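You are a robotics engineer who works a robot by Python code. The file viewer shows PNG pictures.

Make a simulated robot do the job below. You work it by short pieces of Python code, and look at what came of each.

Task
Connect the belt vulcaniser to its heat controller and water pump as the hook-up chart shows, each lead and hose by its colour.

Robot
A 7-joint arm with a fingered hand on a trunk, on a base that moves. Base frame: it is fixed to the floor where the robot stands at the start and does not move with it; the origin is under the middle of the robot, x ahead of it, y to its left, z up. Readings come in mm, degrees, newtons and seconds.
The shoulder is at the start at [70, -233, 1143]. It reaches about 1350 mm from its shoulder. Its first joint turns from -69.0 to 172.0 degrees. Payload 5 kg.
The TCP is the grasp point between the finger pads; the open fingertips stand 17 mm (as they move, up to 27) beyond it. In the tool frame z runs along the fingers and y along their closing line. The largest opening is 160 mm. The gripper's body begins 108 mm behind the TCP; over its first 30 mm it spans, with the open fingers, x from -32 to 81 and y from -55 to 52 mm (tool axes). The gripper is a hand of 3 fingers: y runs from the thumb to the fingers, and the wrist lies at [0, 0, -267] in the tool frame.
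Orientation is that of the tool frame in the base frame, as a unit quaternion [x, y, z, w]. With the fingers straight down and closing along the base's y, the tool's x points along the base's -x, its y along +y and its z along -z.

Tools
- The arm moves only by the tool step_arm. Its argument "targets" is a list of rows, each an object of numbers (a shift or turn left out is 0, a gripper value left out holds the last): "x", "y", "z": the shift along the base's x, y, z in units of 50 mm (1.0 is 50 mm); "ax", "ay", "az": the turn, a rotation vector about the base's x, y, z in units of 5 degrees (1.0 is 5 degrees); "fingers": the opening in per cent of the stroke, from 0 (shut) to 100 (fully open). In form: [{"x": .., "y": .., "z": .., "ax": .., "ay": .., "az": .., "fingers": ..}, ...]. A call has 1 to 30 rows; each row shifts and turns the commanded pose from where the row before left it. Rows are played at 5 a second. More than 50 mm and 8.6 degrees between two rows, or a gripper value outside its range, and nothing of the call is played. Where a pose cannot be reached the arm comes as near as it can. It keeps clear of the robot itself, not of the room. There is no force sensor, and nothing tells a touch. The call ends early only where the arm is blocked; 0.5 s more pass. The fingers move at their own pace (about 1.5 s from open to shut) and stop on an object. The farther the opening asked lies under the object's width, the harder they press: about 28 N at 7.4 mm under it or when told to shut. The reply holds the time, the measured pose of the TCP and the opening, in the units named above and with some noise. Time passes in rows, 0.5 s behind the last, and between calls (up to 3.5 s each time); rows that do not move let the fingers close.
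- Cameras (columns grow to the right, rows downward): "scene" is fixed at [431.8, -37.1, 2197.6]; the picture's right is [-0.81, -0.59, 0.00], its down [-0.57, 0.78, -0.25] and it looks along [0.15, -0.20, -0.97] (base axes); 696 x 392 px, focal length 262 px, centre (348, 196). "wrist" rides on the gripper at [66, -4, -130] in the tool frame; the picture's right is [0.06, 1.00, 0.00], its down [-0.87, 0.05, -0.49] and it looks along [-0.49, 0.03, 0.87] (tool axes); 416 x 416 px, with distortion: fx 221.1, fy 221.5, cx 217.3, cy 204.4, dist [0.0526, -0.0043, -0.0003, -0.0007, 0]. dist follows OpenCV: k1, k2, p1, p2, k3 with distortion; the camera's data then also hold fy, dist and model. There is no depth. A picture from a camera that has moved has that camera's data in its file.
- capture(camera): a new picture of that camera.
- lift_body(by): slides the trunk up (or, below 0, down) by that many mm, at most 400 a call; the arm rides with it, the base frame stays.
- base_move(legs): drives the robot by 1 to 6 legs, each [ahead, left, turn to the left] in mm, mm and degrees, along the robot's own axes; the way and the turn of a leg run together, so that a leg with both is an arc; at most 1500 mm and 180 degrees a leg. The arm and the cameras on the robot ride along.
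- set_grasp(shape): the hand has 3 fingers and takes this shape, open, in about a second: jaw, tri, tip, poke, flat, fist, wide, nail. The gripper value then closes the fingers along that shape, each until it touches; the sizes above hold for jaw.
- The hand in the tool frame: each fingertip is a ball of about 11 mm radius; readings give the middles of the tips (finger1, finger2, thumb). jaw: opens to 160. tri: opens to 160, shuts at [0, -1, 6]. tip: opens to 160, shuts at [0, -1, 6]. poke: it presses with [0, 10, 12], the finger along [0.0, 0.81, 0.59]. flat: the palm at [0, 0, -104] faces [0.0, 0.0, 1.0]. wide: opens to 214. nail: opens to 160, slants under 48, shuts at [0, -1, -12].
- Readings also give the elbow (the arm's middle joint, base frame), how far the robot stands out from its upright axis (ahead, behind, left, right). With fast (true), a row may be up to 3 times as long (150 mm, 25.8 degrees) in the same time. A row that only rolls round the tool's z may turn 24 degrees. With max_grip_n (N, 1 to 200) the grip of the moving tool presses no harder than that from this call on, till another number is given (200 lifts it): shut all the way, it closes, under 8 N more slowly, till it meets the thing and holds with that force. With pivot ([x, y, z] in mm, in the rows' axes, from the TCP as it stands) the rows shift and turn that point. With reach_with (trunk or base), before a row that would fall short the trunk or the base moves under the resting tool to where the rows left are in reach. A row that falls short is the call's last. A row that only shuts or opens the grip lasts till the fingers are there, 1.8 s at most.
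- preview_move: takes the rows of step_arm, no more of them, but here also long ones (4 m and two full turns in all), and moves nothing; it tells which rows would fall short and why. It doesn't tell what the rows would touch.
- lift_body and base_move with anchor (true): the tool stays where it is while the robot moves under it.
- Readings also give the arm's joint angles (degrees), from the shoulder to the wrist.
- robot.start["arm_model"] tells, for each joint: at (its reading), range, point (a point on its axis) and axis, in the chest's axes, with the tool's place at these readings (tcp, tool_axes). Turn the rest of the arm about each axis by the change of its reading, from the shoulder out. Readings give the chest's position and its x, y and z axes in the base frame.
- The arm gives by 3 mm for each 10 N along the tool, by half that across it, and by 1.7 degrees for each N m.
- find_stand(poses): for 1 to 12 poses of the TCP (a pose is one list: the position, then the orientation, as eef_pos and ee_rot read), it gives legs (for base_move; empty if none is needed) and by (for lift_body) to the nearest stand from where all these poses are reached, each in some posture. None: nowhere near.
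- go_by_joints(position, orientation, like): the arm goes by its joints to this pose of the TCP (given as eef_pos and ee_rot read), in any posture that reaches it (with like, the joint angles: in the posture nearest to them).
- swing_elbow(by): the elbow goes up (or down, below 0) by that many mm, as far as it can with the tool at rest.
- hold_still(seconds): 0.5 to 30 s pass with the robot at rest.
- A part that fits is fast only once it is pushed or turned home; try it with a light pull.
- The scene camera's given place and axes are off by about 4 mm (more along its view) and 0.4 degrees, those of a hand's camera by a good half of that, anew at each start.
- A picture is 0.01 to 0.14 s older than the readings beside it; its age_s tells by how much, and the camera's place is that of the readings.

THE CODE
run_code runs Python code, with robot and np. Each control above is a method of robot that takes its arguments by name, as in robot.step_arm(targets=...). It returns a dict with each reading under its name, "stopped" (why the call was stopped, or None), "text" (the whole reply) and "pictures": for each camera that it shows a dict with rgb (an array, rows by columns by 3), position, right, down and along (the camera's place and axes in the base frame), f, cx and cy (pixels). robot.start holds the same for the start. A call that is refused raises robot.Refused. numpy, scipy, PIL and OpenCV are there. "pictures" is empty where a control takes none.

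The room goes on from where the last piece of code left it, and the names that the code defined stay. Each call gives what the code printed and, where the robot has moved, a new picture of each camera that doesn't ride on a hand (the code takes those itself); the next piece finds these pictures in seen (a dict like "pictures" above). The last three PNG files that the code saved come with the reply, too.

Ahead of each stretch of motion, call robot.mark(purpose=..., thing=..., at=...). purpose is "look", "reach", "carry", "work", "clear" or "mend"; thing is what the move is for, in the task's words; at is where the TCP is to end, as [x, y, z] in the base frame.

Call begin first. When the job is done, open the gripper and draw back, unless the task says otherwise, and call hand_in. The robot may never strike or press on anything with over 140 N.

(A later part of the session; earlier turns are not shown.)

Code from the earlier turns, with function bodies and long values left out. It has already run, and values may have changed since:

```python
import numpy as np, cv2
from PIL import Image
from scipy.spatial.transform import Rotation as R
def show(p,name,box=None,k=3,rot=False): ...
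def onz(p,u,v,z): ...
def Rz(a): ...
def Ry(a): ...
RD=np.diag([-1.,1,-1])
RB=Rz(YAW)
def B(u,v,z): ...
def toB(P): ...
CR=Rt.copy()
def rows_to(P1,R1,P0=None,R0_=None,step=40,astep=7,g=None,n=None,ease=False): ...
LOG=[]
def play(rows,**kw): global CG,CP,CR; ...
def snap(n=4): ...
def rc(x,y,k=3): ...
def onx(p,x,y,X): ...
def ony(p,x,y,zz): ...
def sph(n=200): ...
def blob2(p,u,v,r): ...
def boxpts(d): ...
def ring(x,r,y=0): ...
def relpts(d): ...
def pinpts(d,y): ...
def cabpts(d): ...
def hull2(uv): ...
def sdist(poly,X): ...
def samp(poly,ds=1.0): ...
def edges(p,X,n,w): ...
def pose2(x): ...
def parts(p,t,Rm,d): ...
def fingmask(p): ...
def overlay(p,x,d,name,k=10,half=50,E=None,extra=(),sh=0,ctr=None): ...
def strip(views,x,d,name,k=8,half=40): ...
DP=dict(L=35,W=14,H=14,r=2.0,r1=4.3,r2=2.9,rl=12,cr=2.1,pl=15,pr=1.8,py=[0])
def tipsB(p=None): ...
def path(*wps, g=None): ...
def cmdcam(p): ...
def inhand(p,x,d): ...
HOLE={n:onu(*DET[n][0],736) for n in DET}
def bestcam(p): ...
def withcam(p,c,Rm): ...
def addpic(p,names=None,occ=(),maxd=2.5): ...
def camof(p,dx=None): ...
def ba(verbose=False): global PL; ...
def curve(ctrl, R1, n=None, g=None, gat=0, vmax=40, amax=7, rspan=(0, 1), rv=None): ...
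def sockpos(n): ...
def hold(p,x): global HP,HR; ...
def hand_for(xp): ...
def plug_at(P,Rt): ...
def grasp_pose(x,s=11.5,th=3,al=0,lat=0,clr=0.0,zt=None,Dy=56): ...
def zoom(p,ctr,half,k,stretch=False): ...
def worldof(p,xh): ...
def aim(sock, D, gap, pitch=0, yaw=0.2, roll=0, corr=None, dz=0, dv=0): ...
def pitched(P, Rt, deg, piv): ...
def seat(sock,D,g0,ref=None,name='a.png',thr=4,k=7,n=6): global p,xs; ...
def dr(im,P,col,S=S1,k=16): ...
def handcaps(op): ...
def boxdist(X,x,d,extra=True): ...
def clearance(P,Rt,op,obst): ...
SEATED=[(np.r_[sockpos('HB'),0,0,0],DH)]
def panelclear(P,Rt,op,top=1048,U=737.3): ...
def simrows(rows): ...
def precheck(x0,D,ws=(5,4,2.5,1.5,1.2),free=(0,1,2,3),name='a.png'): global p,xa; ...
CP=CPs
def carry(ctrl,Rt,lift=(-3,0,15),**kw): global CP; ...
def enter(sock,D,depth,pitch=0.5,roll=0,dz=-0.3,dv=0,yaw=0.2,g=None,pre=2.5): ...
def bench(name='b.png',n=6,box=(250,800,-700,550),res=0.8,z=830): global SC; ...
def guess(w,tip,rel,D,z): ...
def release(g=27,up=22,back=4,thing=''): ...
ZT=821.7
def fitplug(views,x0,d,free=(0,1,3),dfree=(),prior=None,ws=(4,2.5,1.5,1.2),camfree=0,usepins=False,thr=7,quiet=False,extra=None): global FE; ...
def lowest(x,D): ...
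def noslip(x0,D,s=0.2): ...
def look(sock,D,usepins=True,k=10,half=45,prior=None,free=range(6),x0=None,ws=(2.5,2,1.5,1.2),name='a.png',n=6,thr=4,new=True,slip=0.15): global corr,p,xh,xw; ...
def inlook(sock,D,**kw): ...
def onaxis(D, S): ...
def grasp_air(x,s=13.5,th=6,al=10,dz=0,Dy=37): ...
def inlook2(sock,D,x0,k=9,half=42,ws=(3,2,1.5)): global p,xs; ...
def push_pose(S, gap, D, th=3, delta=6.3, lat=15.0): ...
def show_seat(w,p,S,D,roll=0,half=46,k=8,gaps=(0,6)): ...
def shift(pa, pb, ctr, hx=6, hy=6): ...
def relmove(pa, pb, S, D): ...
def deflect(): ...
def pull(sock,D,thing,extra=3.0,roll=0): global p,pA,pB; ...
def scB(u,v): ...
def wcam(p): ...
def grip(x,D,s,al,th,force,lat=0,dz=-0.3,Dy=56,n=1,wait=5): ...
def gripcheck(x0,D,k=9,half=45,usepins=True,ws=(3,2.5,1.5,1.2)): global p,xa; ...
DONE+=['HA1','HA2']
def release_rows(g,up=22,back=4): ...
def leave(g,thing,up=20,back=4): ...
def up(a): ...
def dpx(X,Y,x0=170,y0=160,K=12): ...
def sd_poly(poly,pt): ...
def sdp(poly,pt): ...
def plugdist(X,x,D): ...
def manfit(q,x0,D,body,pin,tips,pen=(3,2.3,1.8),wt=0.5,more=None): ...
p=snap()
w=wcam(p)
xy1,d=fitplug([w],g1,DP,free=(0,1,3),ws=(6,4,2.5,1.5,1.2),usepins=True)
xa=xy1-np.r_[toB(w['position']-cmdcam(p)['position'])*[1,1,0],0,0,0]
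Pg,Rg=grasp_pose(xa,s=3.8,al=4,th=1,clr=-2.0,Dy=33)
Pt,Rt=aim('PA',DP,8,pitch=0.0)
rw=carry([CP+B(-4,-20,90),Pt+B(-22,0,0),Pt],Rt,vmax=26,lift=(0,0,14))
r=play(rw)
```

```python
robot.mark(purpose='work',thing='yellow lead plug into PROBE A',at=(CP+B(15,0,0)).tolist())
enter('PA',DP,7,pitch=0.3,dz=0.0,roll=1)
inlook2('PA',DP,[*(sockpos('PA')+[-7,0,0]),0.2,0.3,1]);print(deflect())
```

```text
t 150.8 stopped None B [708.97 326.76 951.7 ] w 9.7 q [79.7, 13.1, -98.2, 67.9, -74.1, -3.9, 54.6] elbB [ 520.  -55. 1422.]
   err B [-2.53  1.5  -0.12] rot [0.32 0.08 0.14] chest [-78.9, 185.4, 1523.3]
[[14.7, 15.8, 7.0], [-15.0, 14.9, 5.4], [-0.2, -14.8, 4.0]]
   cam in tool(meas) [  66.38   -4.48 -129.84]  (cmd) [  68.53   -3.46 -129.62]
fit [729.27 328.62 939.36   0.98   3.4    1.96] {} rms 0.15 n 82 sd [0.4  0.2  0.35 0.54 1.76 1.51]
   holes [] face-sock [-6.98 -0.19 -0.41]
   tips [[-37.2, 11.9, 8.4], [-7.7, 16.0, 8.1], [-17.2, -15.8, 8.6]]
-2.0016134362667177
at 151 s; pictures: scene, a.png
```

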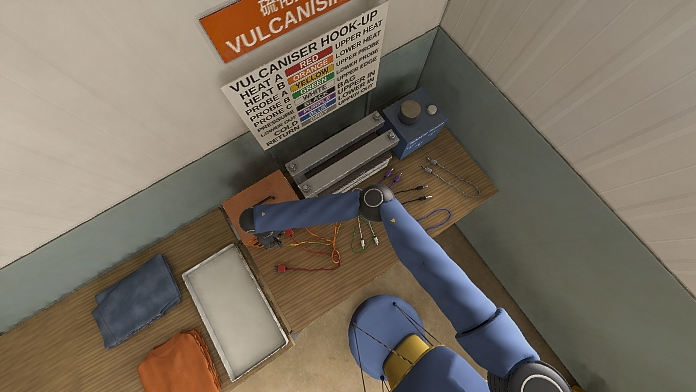

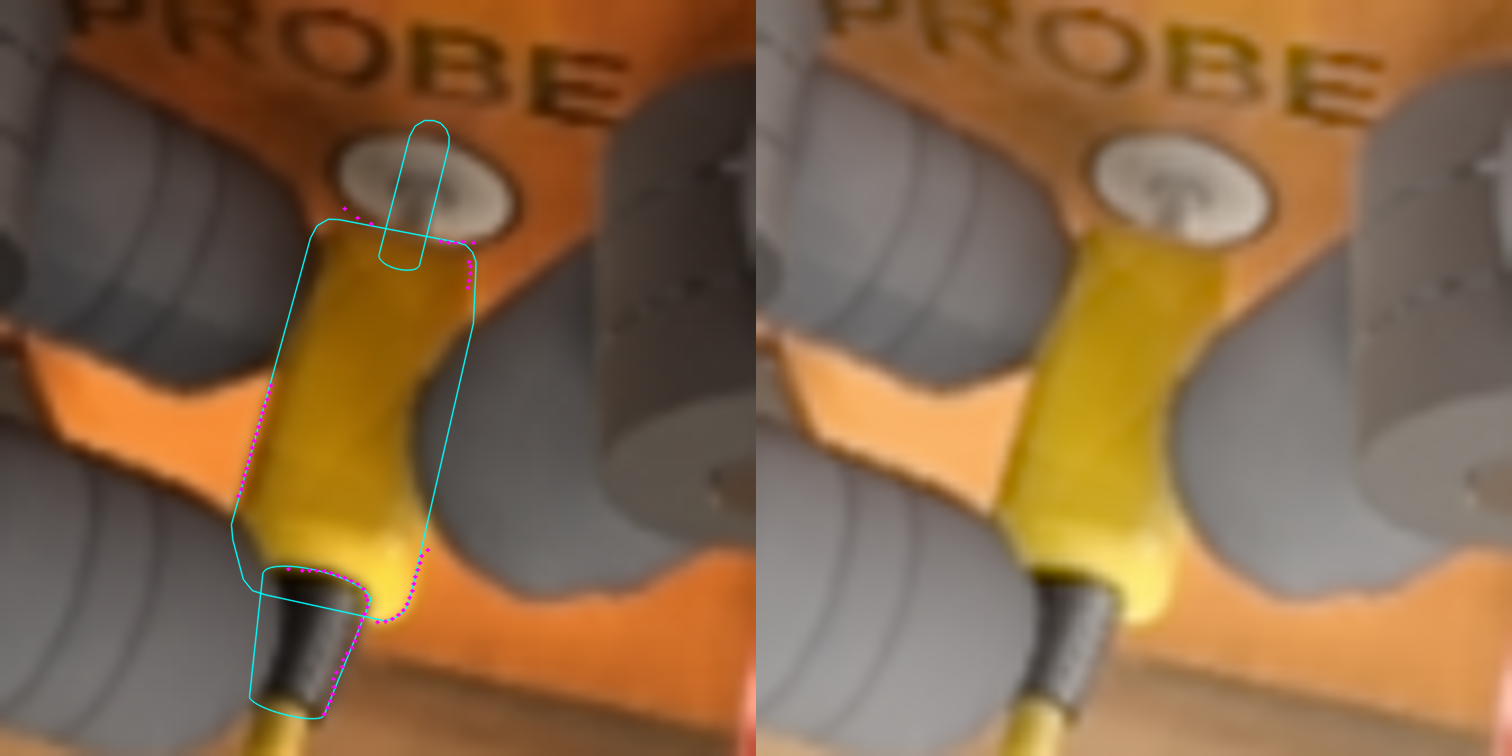

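```python
pA=p
r=play(rows_to(CP+B(4.5,0,-1.5),CR,n=2));print(r['fingertips'])
inlook2('PA',DP,[*(sockpos('PA')+[-5.5,0,0]),0.2,0.3,1]);print(deflect());relmove(pA,p,sockpos('PA'),DP)
```

```text
t 151.6 stopped None B [712.03 327.17 951.7 ] w 8.3 q [79.7, 12.8, -98.3, 67.0, -74.0, -3.6, 54.0] elbB [ 516.  -54. 1417.]
   err B [-3.98  1.91  1.38] rot [0.29 0.18 0.25] chest [-80.2, 186.5, 1522.9]
[[15.7, 15.6, 7.6], [-15.1, 14.4, 7.3], [-0.2, -14.8, 4.0]]
   cam in tool(meas) [  66.55   -3.26 -129.15]  (cmd) [  69.78   -1.61 -130.53]
fit [732.14 329.02 939.31  -1.45   6.29  -1.65] {} rms 0.12 n 79 sd [0.32 0.22 0.3  0.61 1.81 1.82]
   holes [] face-sock [-4.11  0.21 -0.46]
   tips [[-38.0, 9.9, 9.9], [-7.8, 15.3, 6.7], [-15.8, -16.6, 9.4]]
-3.356678331929651
   panel moved -1.96 plug moved 0.02 plug toward panel 1.99
at 152 s; pictures: scene, a.png
```

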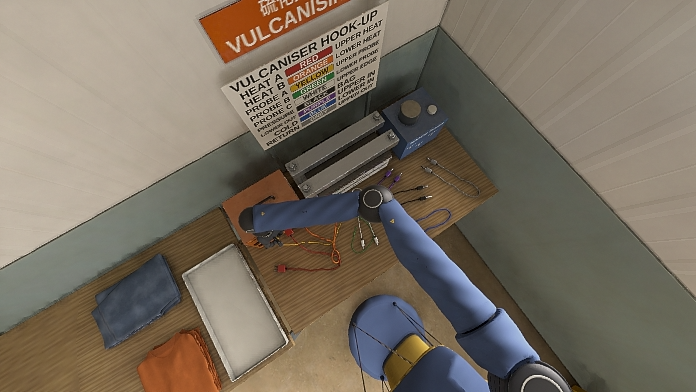

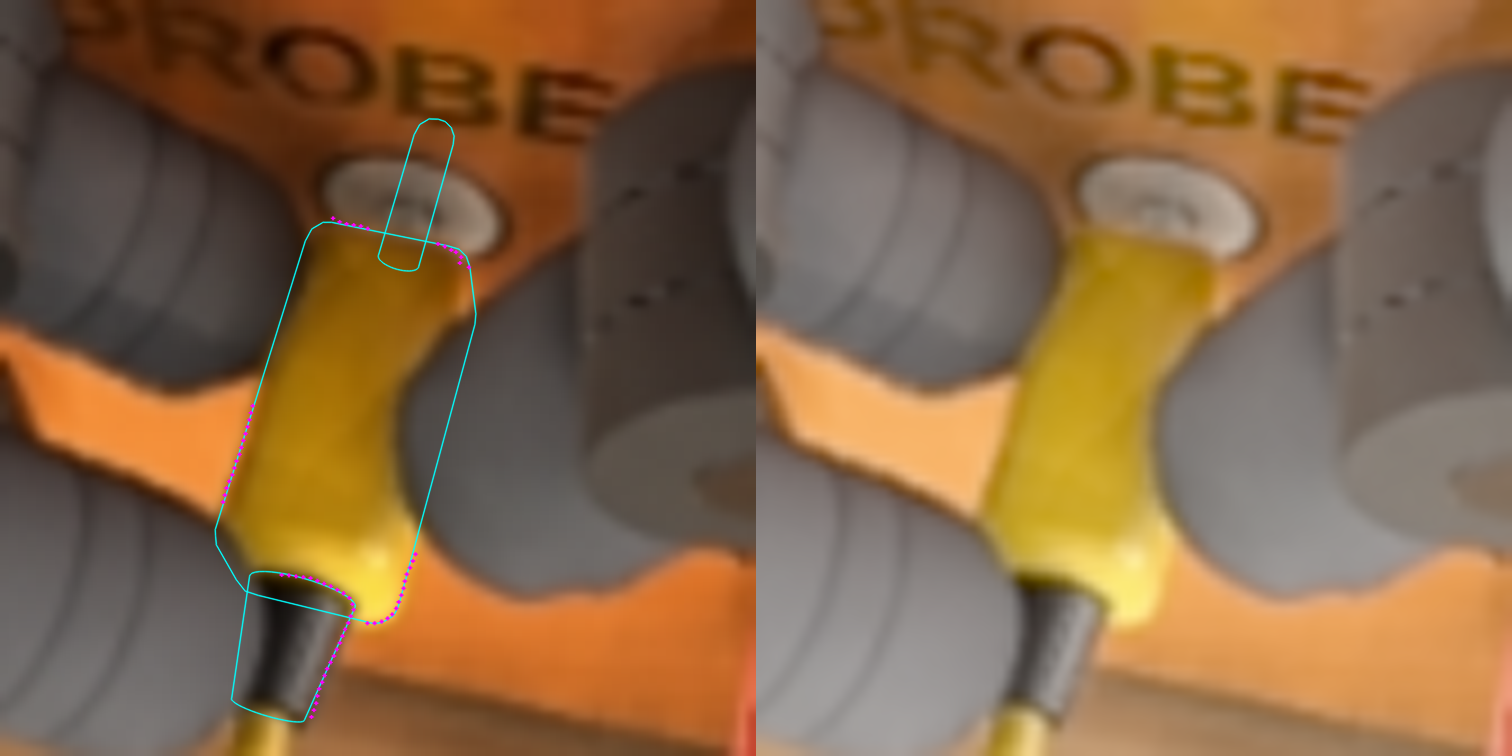

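```python
def toback(sock,D,gap,corr_=(0,-1.6,-0.5),back=2.0,g=15):
    global p
    S=sockpos(sock);Pq,Rq=push_pose(S,gap,D);Pq=Pq+B(*corr_)
    d0=B(-back,0,0);r=play([dict(x=d0[0]/50,y=d0[1]/50,fingers=g),{}]+curve([CP+B(-10,0,0),Pq],Rq,vmax=12,amax=6,rspan=(0.2,1)))
    inlook2(sock,D,[S[0]-gap,S[1],S[2]-0.3,0,2,0])
S=sockpos('PA');Pq,Rq=push_pose(S,5,DP);print(toB(Pq-CP),toB(R.from_matrix(Rq@CR.T).as_rotvec(degrees=True)),panelclear(Pq+B(8,0,0),Rq,8),clearance(Pq,Rq,24,SEATED))
robot.mark(purpose='work',thing='yellow lead plug home in PROBE A',at=(Pq+B(7,0,0)).tolist())
toback('PA',DP,5)
```

```text
[-27.41  -0.45  -5.47] [-2.93 -4.   18.4 ] (1.9, 99) [100.1, 247.4, 322.3, 51.3]
t 153.6 stopped None B [685.51 324.05 944.2 ] w 25.4 q [81.7, 13.1, -103.2, 74.4, -72.4, -7.0, 43.3] elbB [ 521.  -59. 1434.]
   err B [-1.09  0.84 -0.15] rot [ 0.06 -0.13 -0.08] chest [-79.0, 185.1, 1521.1]
   cam in tool(meas) [  65.74   -3.95 -130.07]  (cmd) [  66.61   -2.55 -129.82]
fit [731.61 328.98 939.37  -0.57   2.08   0.63] {} rms 0.17 n 163 sd [0.44 0.15 0.33 0.41 1.11 1.53]
   holes [] face-sock [-4.64  0.18 -0.4 ]
   tips [[-69.6, 6.1, 0.3], [-44.2, 21.8, 1.0], [-33.7, -26.5, 1.1]]
at 154 s; pictures: scene, a.png
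```

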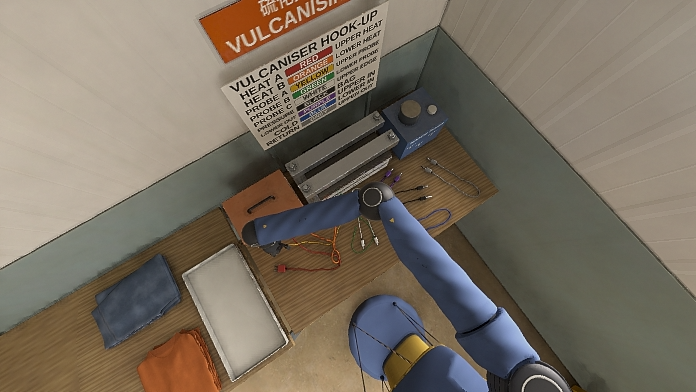

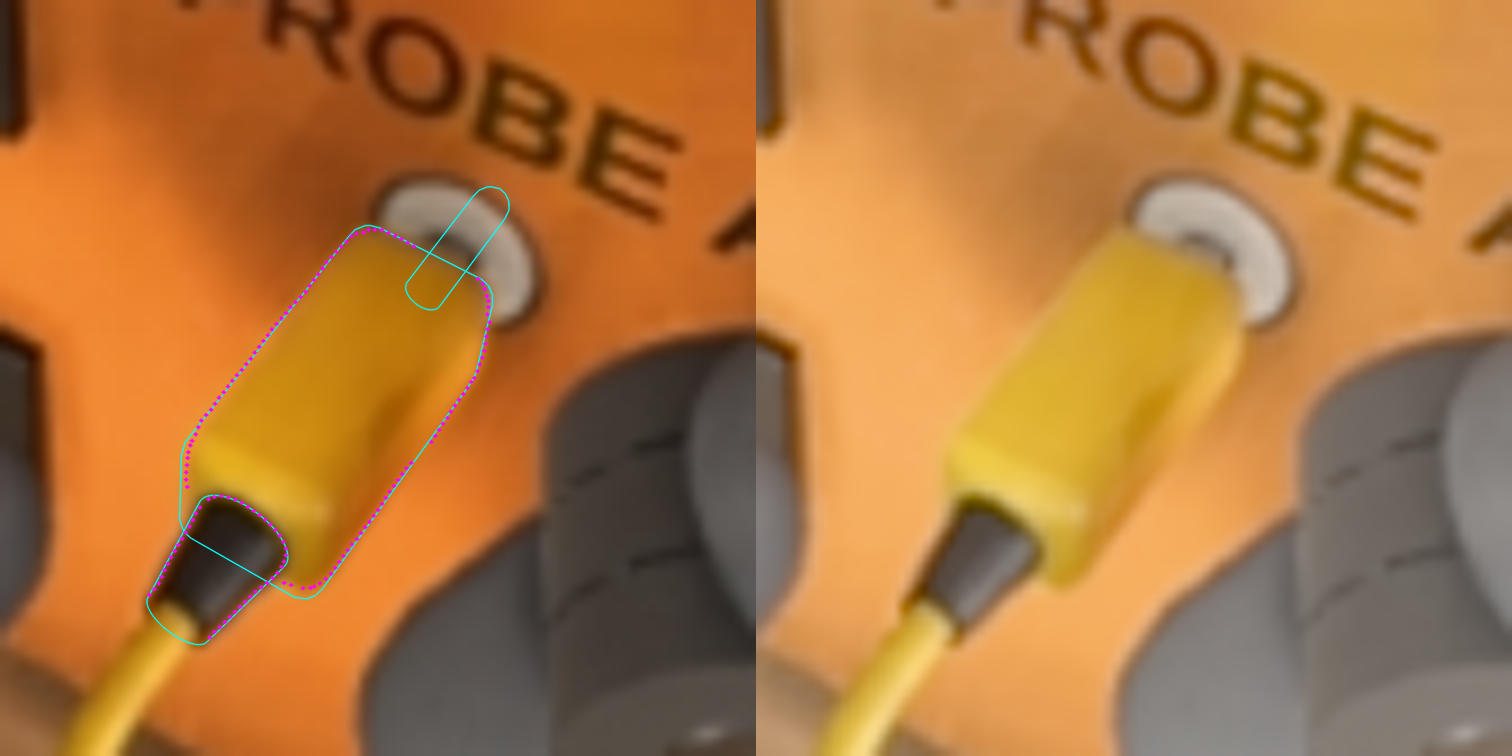

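```python
def pushhome(sock,D,adj,push,force=20,n=6):
    global p,pA
    pA=p
    r=play(rows_to(CP+B(*adj),CR,n=1)+[dict(fingers=0),{},{}],max_grip_n=force);print(r['fingertips'])
    r=play(rows_to(CP+B(push,0,0),CR,n=n)+[{}]);print(r['fingertips'])
    p=snap(6);addpic(p,[n_ for n_ in HOLE if not n_.startswith(sock) and n_ not in DONE])
    if p['obs']: ba()
    print('   deflect',deflect(),list(p['obs']));relmove(pA,p,sockpos(sock),D);show_seat(camof(p),p,sockpos(sock),D,gaps=(0,5))
pushhome('PA',DP,(2.5,1.5,-0.6),13)
```

```text
t 155.7 stopped None B [688.33 326.19 944.4 ] w 0.0 q [81.7, 12.8, -103.2, 73.8, -72.4, -6.8, 43.0] elbB [ 519.  -53. 1434.]
   err B [-0.76  1.48  0.65] rot [-0.04  0.08 -0.09] chest [-78.9, 185.2, 1521.1]
[[15.1, 4.5, 5.3], [-15.2, 11.2, 6.7], [0.5, -9.6, 4.5]]
t 157.3 stopped None B [695.44 325.79 943.5 ] w 0.0 q [81.6, 12.3, -103.3, 71.8, -72.3, -6.0, 41.3] elbB [ 519.  -50. 1431.]
   err B [-6.66  1.08 -0.25] rot [-0.19  0.39  0.14] chest [-81.3, 186.9, 1521.5]
[[15.1, 4.5, 5.3], [-14.9, 12.4, 6.4], [0.4, -7.9, 2.7]]
   cam in tool(meas) [  67.34   -4.02 -128.71]  (cmd) [  71.66   -0.08 -129.31]
plane [737.78  -4.34] chi 0.36
   deflect -5.793708882478029 ['PB']
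   panel moved 7.85 plug moved 7.5 plug toward panel -0.35
at 157 s; pictures: scene, a.png
```

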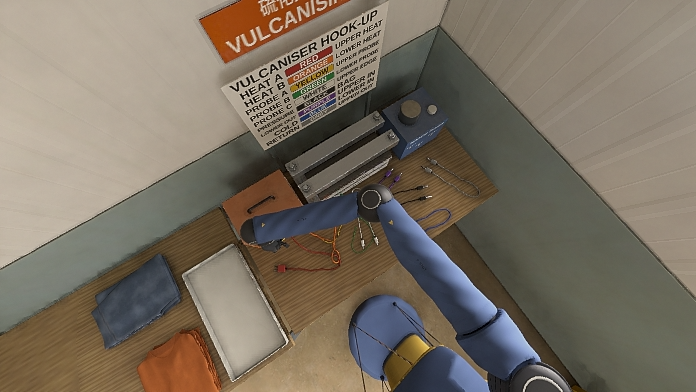

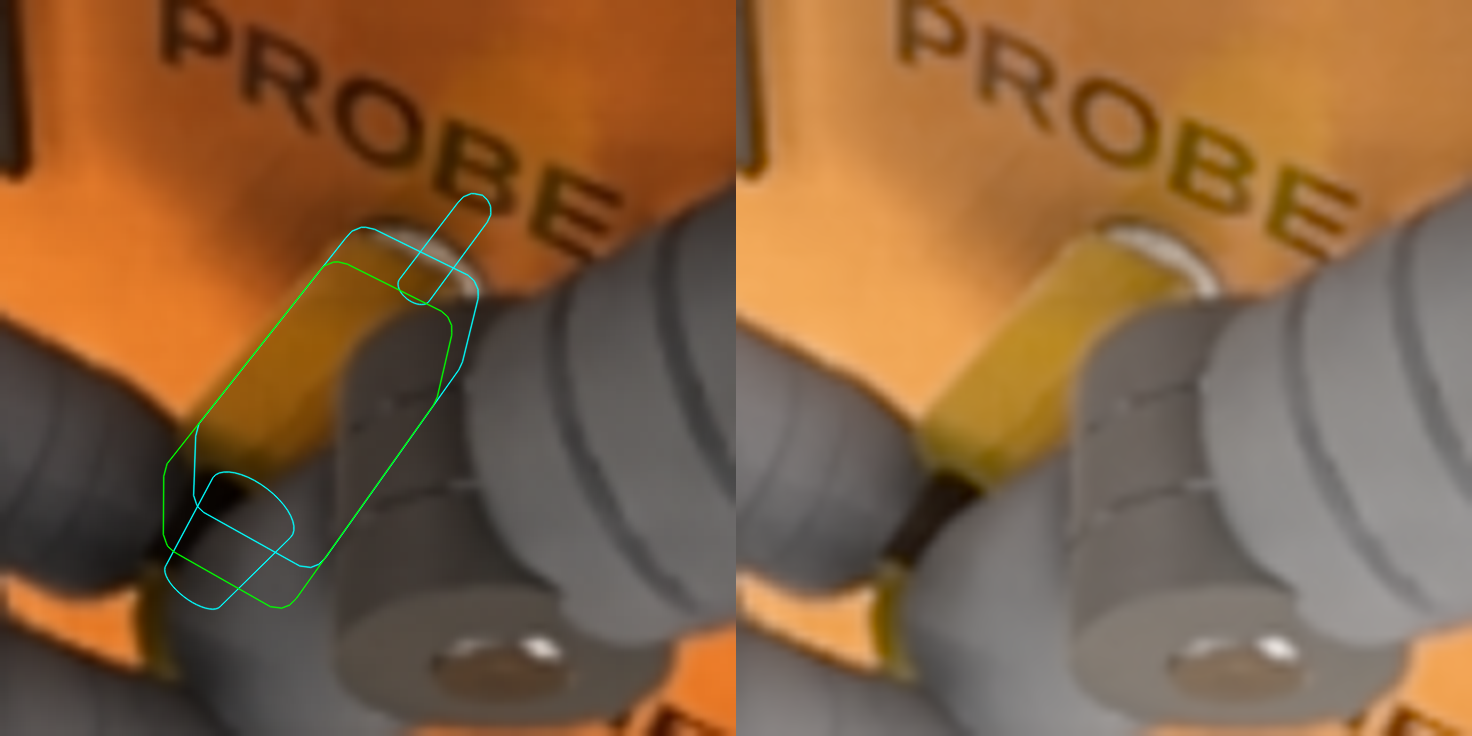

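```python
pA=p
r=play(rows_to(CP+B(2.2,0,0),CR,n=2))
p=snap(6);addpic(p,['PB','PC']);ba();print(deflect());relmove(pA,p,sockpos('PA'),DP)
ims=[]
for q,s in ((LOG[43],'LPROBE'),(p,'PA')):
    show_seat(camof(q),q,sockpos(s),DP,half=36,k=9,gaps=(0,5));ims.append(np.array(Image.open('a.png')))
Image.fromarray(np.vstack(ims)).save('a.png')
```

```text
t 158.0 stopped None B [695.21 325.81 943.4 ] w 0.0 q [81.6, 12.2, -103.3, 71.4, -72.3, -5.7, 40.9] elbB [ 519.  -50. 1432.]
   err B [-9.08  1.1  -0.35] rot [-0.14  0.54  0.26] chest [-81.9, 187.7, 1520.4]
   cam in tool(meas) [  66.72   -4.16 -129.45]  (cmd) [  72.89    0.57 -130.18]
plane [737.79  -4.18] chi 0.36
-7.516796675514883
   panel moved -0.67 plug moved -0.74 plug toward panel -0.07
at 158 s; pictures: scene, a.png
```

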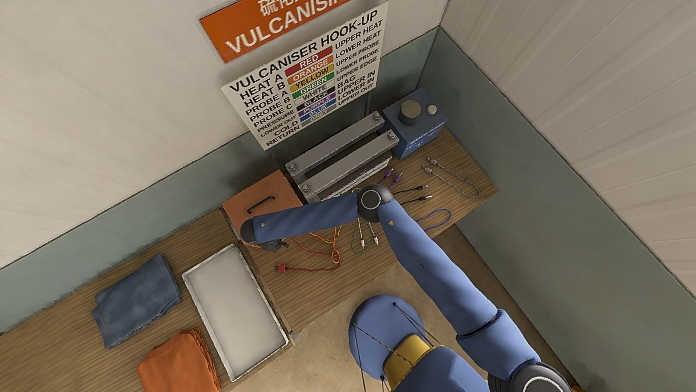

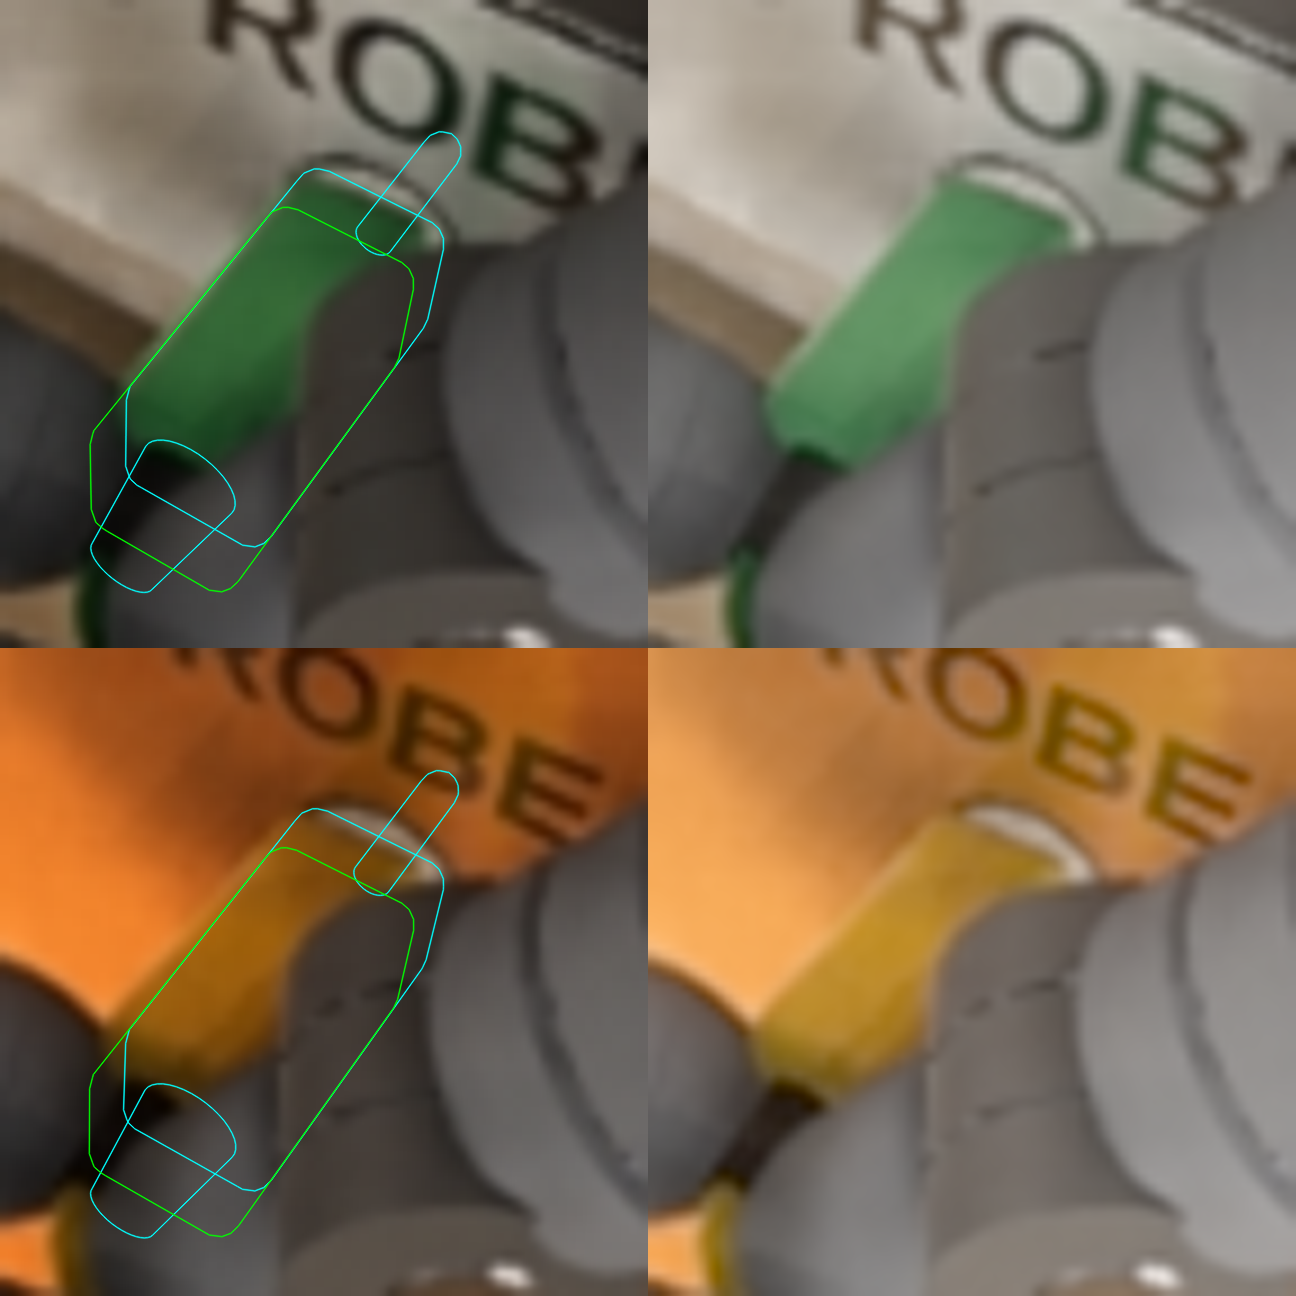

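```python
pull('PA',DP,'yellow lead plug in PROBE A',extra=3.0)
bench()
```

```text
t 158.8 stopped None B [694.35 326.12 942.9 ] w 0.0 q [81.7, 12.6, -103.1, 72.7, -72.4, -6.6, 42.1] elbB [ 521.  -53. 1434.]
   err B [ 0.57  1.41 -0.85] rot [-0.19  0.13 -0.09] chest [-78.8, 185.3, 1520.4]
   cam in tool(meas) [  67.82   -4.67 -129.69]  (cmd) [  66.2    -3.36 -129.08]
plane [737.79  -4.23] chi 0.36
   panel moved 0.87 plug moved 1.35 plug toward panel 0.48
   deflection now 0.6
at 159 s; pictures: scene, a.png, b.png
```

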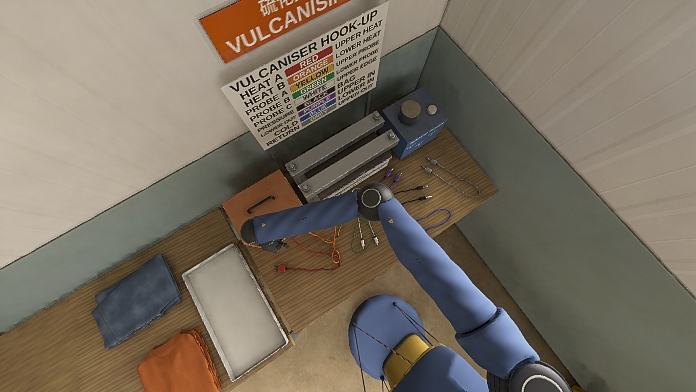

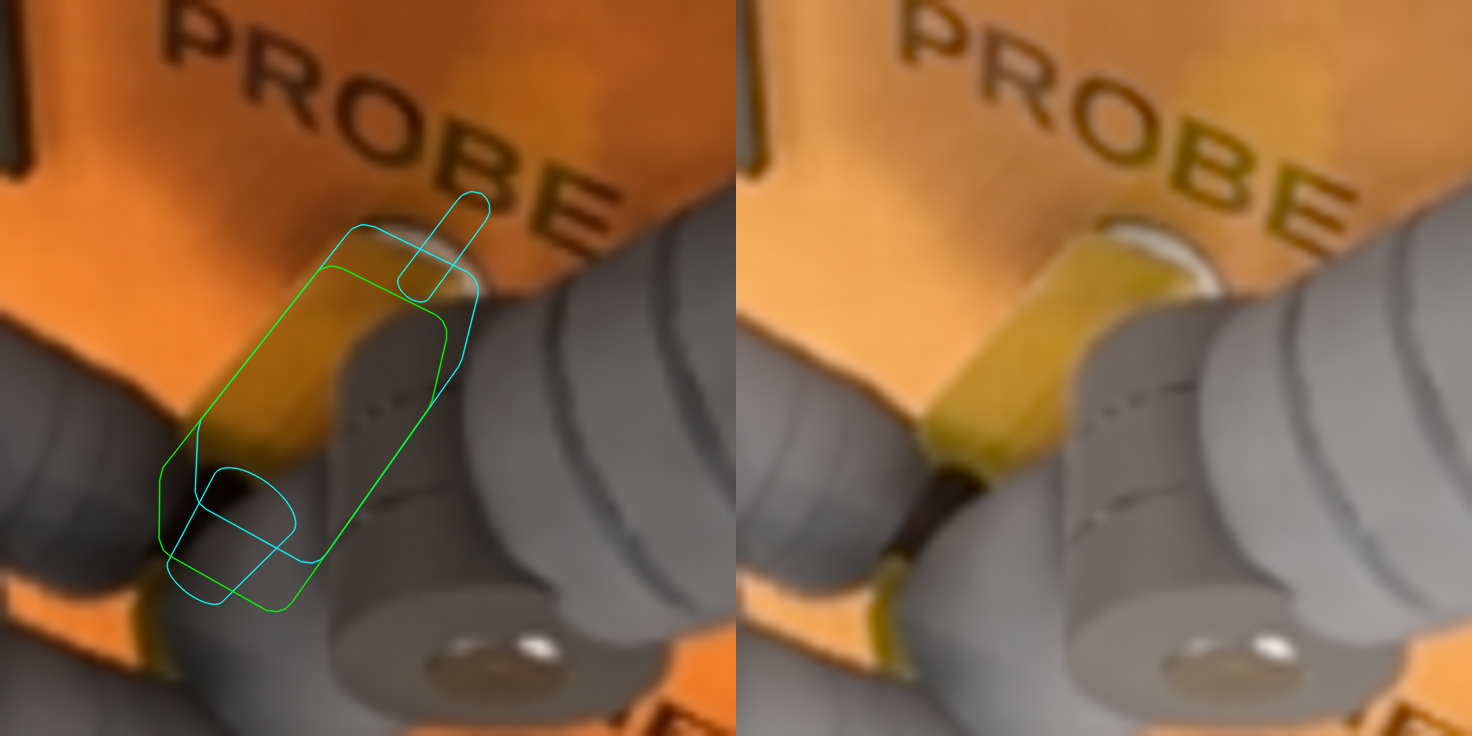

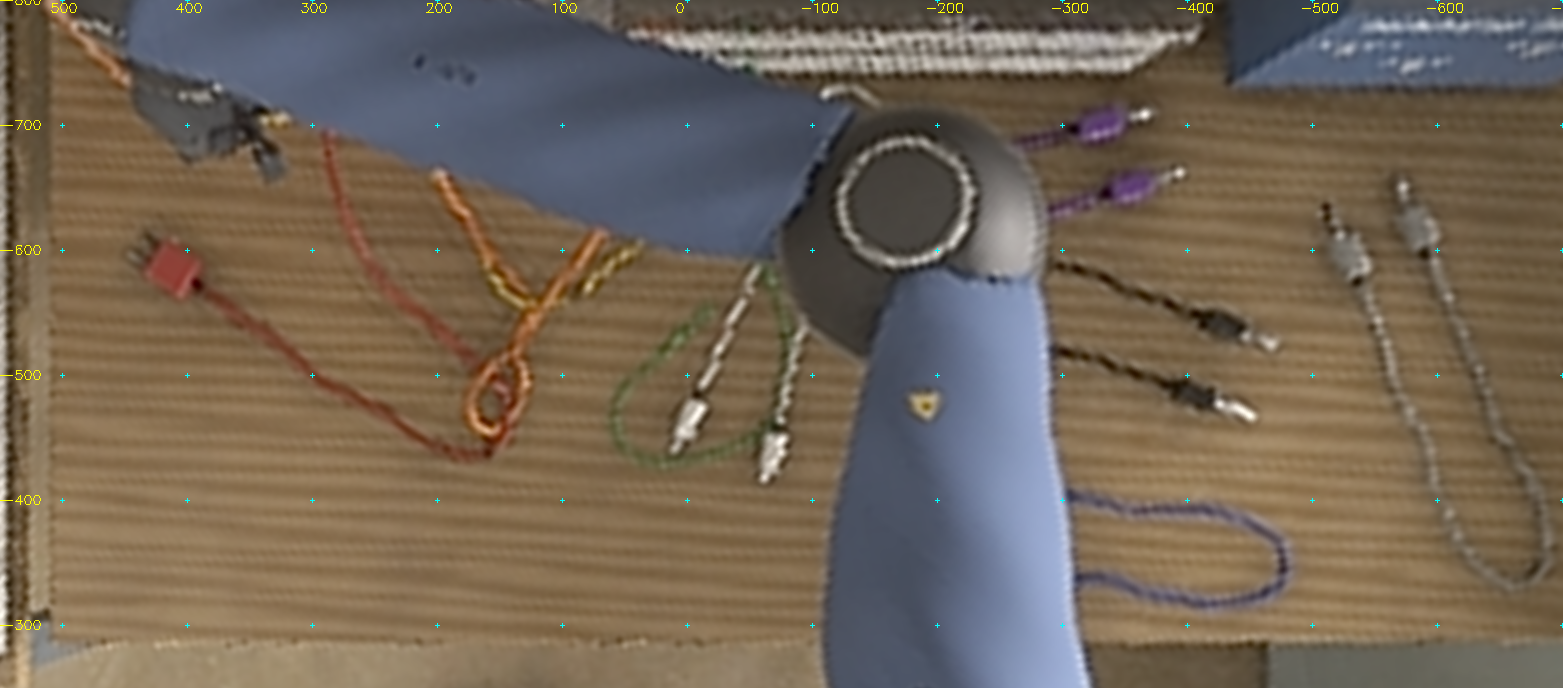

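```python
DONE+=['PA'];SEATED.append((np.r_[sockpos('PA'),0,0,0],DP))
r=leave(15,'yellow lead plug in PROBE A',up=22,back=4)
Pp=B(622,5,925);Rp=grasp_pose([650,0,828.6,-25,0,0],s=3.8,al=4,th=1,Dy=33)[1]
robot.mark(purpose='reach',thing='other yellow lead plug',at=B(640,0,838).tolist())
r=play(curve([CP+B(-35,-40,20),Pp+B(0,90,45),Pp],Rp))
p=snap();show(p,'a.png',rot=True)
```

```text
t 160.6 stopped None B [689.09 325.3  967.7 ] w 23.7 q [82.8, 13.3, -102.1, 74.9, -73.9, -6.5, 43.6] elbB [ 522.  -61. 1446.]
   err B [-0.68  0.59  1.95] rot [ 0.06 -0.13 -0.08] chest [-79.4, 184.1, 1522.1]
t 163.2 stopped None B [620.44   5.05 926.4 ] w 23.7 q [80.0, 44.5, -104.0, 99.2, -70.2, -11.7, 85.5] elbB [ 444. -350. 1436.]
   err B [-1.56  0.05  1.4 ] rot [0.08 0.1  0.07] chest [-81.5, 182.0, 1520.2]
   cam in tool(meas) [  67.17   -3.57 -128.44]  (cmd) [  68.33   -4.24 -130.  ]
at 163 s; pictures: scene, a.png
```

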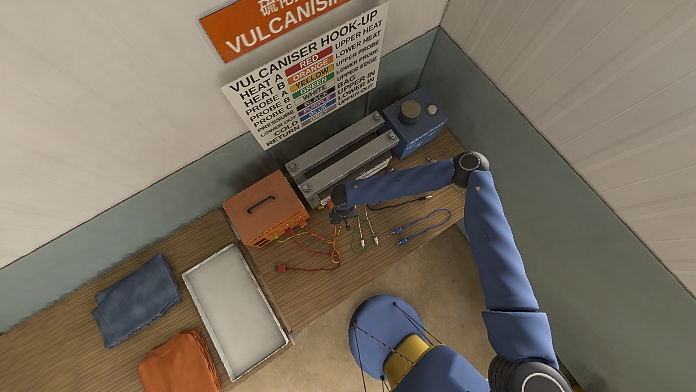

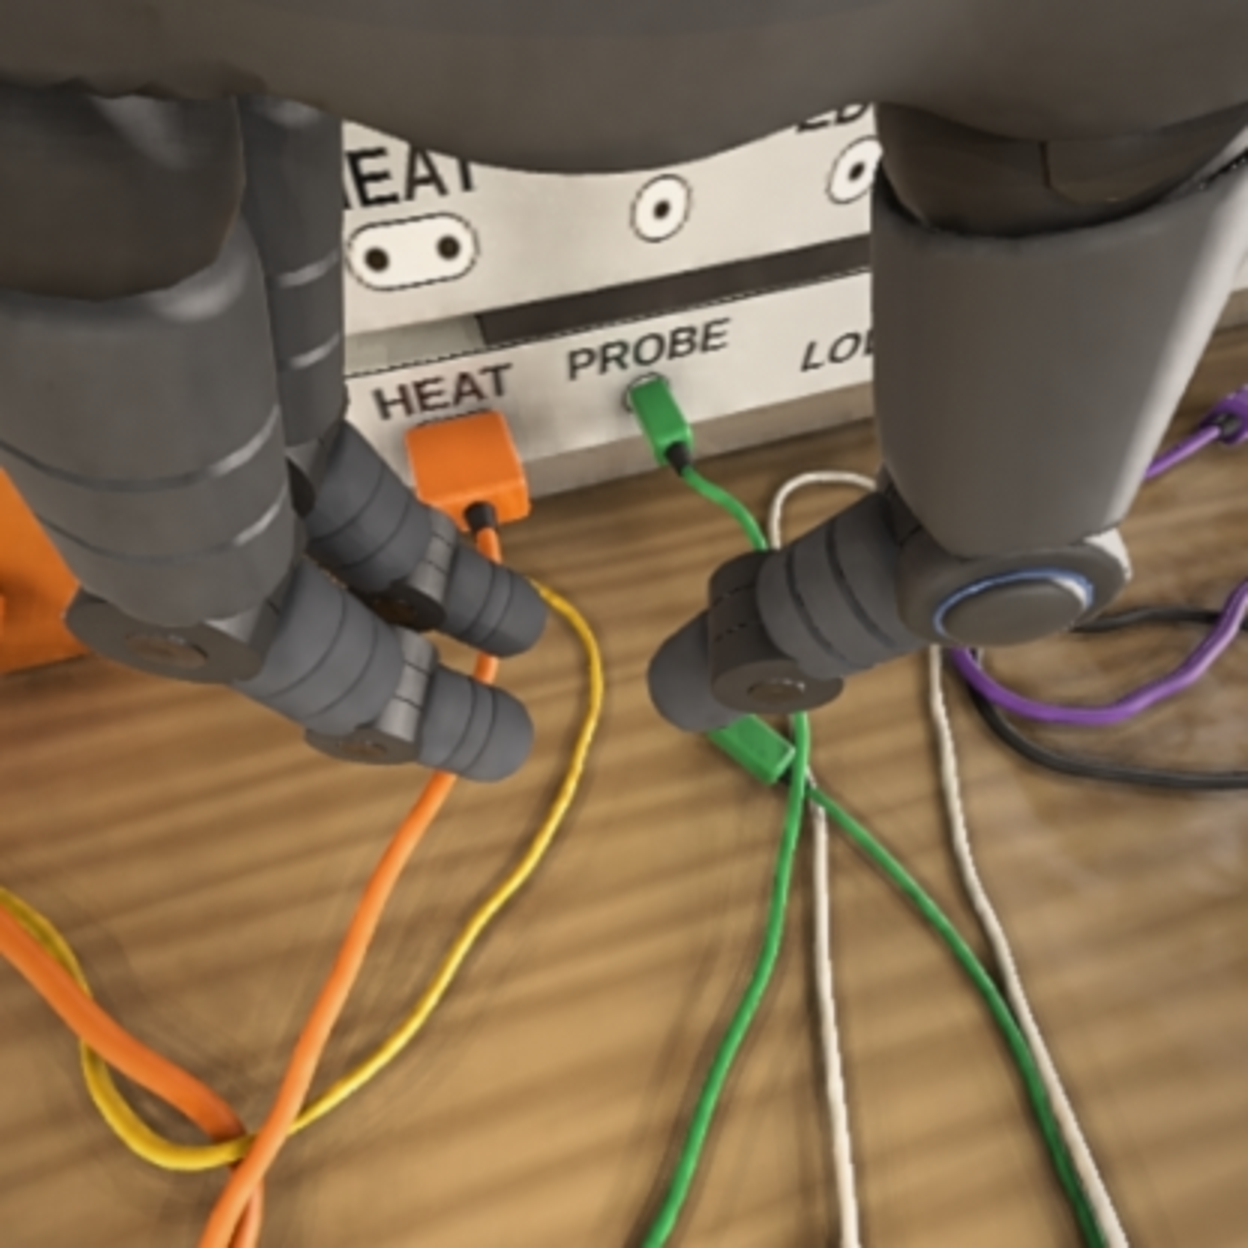

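```python
w=wcam(p)
for pt in ((530,582),(580,630),(598,690),(560,810),(470,930),(350,1085),(250,1145)): print(pt,toB(onz(w,*rc(*pt),824)).round(0))
for pt in ((710,725),(790,770),(830,810),(1000,1010)): print('g',pt,toB(onz(w,*rc(*pt),828)).round(0))
bench(box=(400,800,-150,350),res=0.4,n=10)
f=p['f32'][::-1,::-1][130:240,80:220];Image.fromarray(cv2.resize((255*(f/255)**0.6).clip(0,255).astype(np.uint8),None,fx=8,fy=8,interpolation=cv2.INTER_CUBIC)).save('a.png')
```

```text
(530, 582) [717.   3. 824.]
(580, 630) [688. -10. 824.]
(598, 690) [660.  -9. 824.]
(560, 810) [620.  17. 824.]
(470, 930) [592.  55. 824.]
(350, 1085) [564.  95. 824.]
(250, 1145) [559. 122. 824.]
g (710, 725) [633. -43. 828.]
g (790, 770) [609. -64. 828.]
g (830, 810) [592. -70. 828.]
g (1000, 1010) [526. -89. 828.]
at 163 s; pictures: b.png, a.png
```

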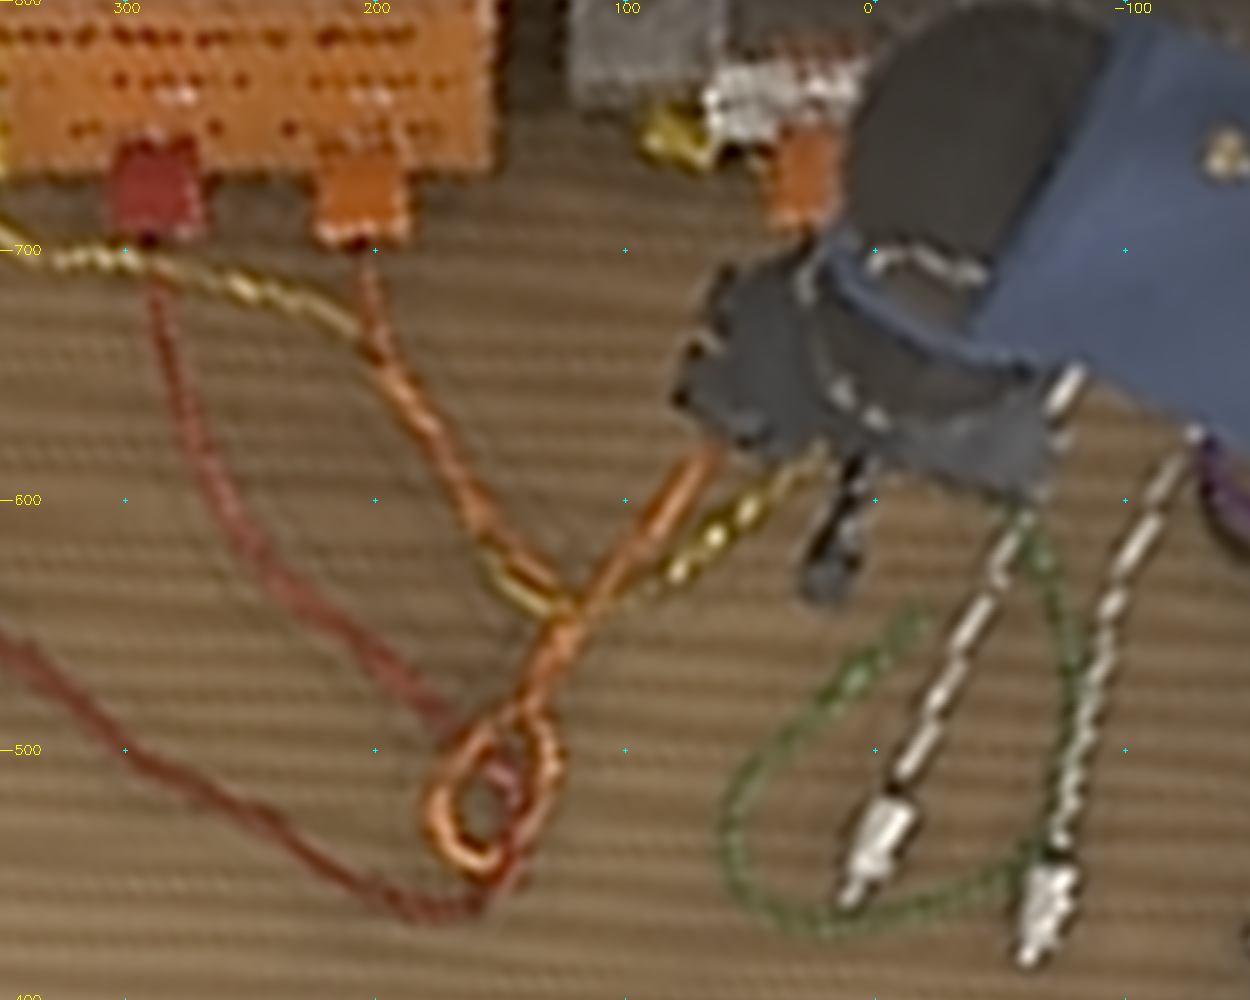

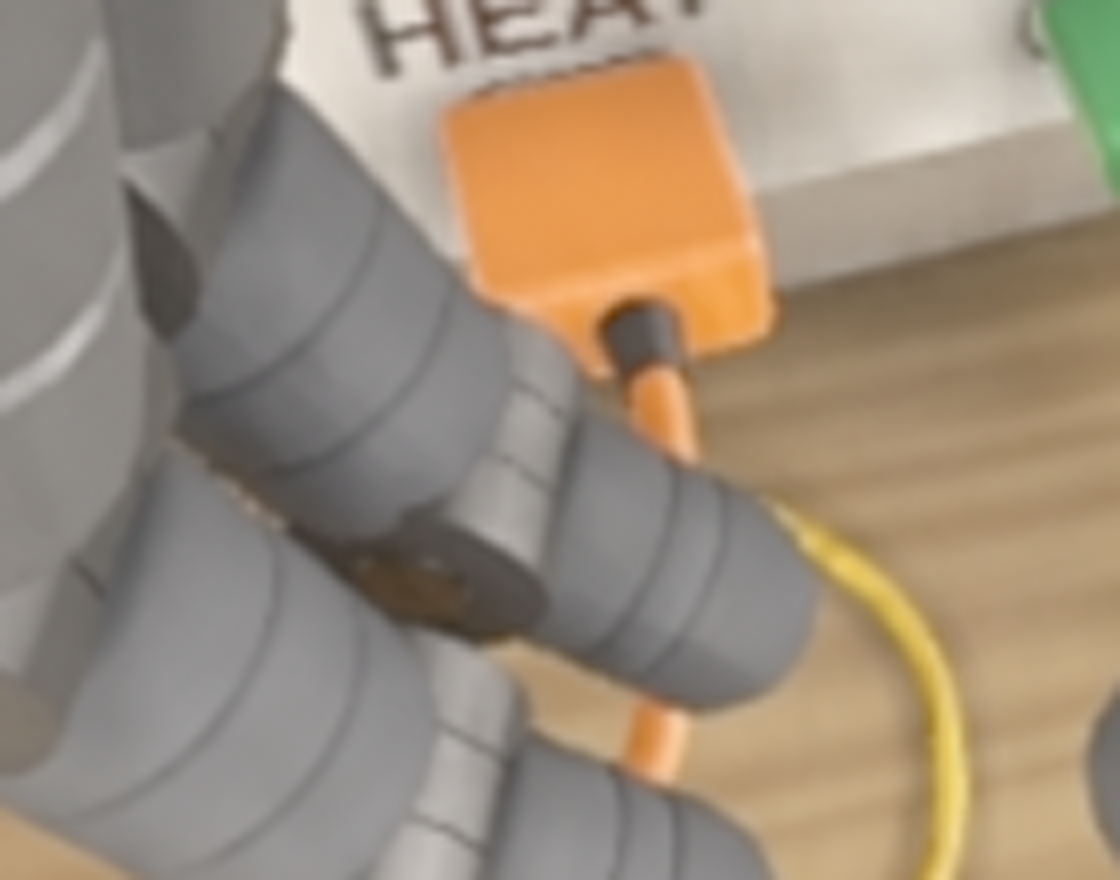

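```python
def hookpose(u,v,yaw,clr=0.2,th=1):
    Rt=RB@Rz(yaw)@Ry(-th)@RD;P=B(u,v,0);P[2]=ZT+clr-min((Rt@np.array([15.1,17,6.3]))[2]-10.5,(Rt@np.array([0,-18,5.0]))[2]-11.7);return P,Rt
Ph,Rh=hookpose(620,13,-43)
print(toB(Ph),np.degrees(R.from_matrix(Rh@CR.T).magnitude()),clearance(Ph,Rh,13,SEATED))
rw=curve([Ph+B(-8,-8,50),Ph+B(-6,-6,12),Ph],Rh,g=8,vmax=22,rspan=(0,0.6))
print(robot.preview_move(targets=rw)['text'][:300])
for pt in ((490,670),(440,790),(375,900),(320,1030)): print('o',pt,[toB(onz(w,*rc(*pt),z)).round(0).tolist() for z in (840,855,870)])
```

```text
[620.    13.   838.96] 21.999500628248278 [115.8, 17.0, 78.9, 190.1, 256.6]
every row is in reach
fingertips at the last pose, as now bent (base frame): [[598.0, -183.0, 832.0], [611.0, -210.0, 834.0], [562.0, -217.0, 835.0]]
o (490, 670) [[672.0, 28.0, 840.0], [664.0, 28.0, 855.0], [656.0, 28.0, 870.0]]
o (440, 790) [[634.0, 54.0, 840.0], [628.0, 52.0, 855.0], [623.0, 50.0, 870.0]]
o (375, 900) [[607.0, 78.0, 840.0], [603.0, 75.0, 855.0], [600.0, 71.0, 870.0]]
o (320, 1030) [[578.0, 97.0, 840.0], [577.0, 92.0, 855.0], [575.0, 87.0, 870.0]]
at 163 s; pictures: scene
```

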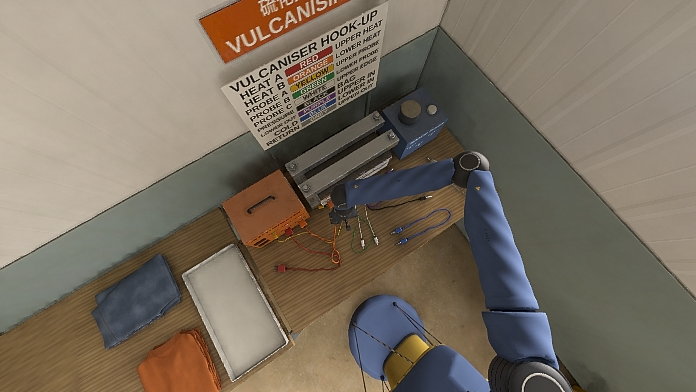

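```python
robot.mark(purpose='mend',thing='yellow lead, draw its plug out from under the vulcaniser',at=Ph.tolist())
r=play(rw)
p=snap();show(p,'a.png',rot=True)
```

```text
t 165.1 stopped None B [619.84  14.24 840.6 ] w 11.6 q [72.5, 41.5, -103.0, 92.4, -65.9, -15.3, 103.4] elbB [ 441. -329. 1381.]
   err B [-0.16  1.24  1.64] rot [ 0.17 -0.1  -0.21] chest [-81.2, 183.4, 1522.5]
   cam in tool(meas) [  66.6    -3.74 -131.15]  (cmd) [  67.45   -3.13 -132.83]
at 165 s; pictures: scene, a.png
```

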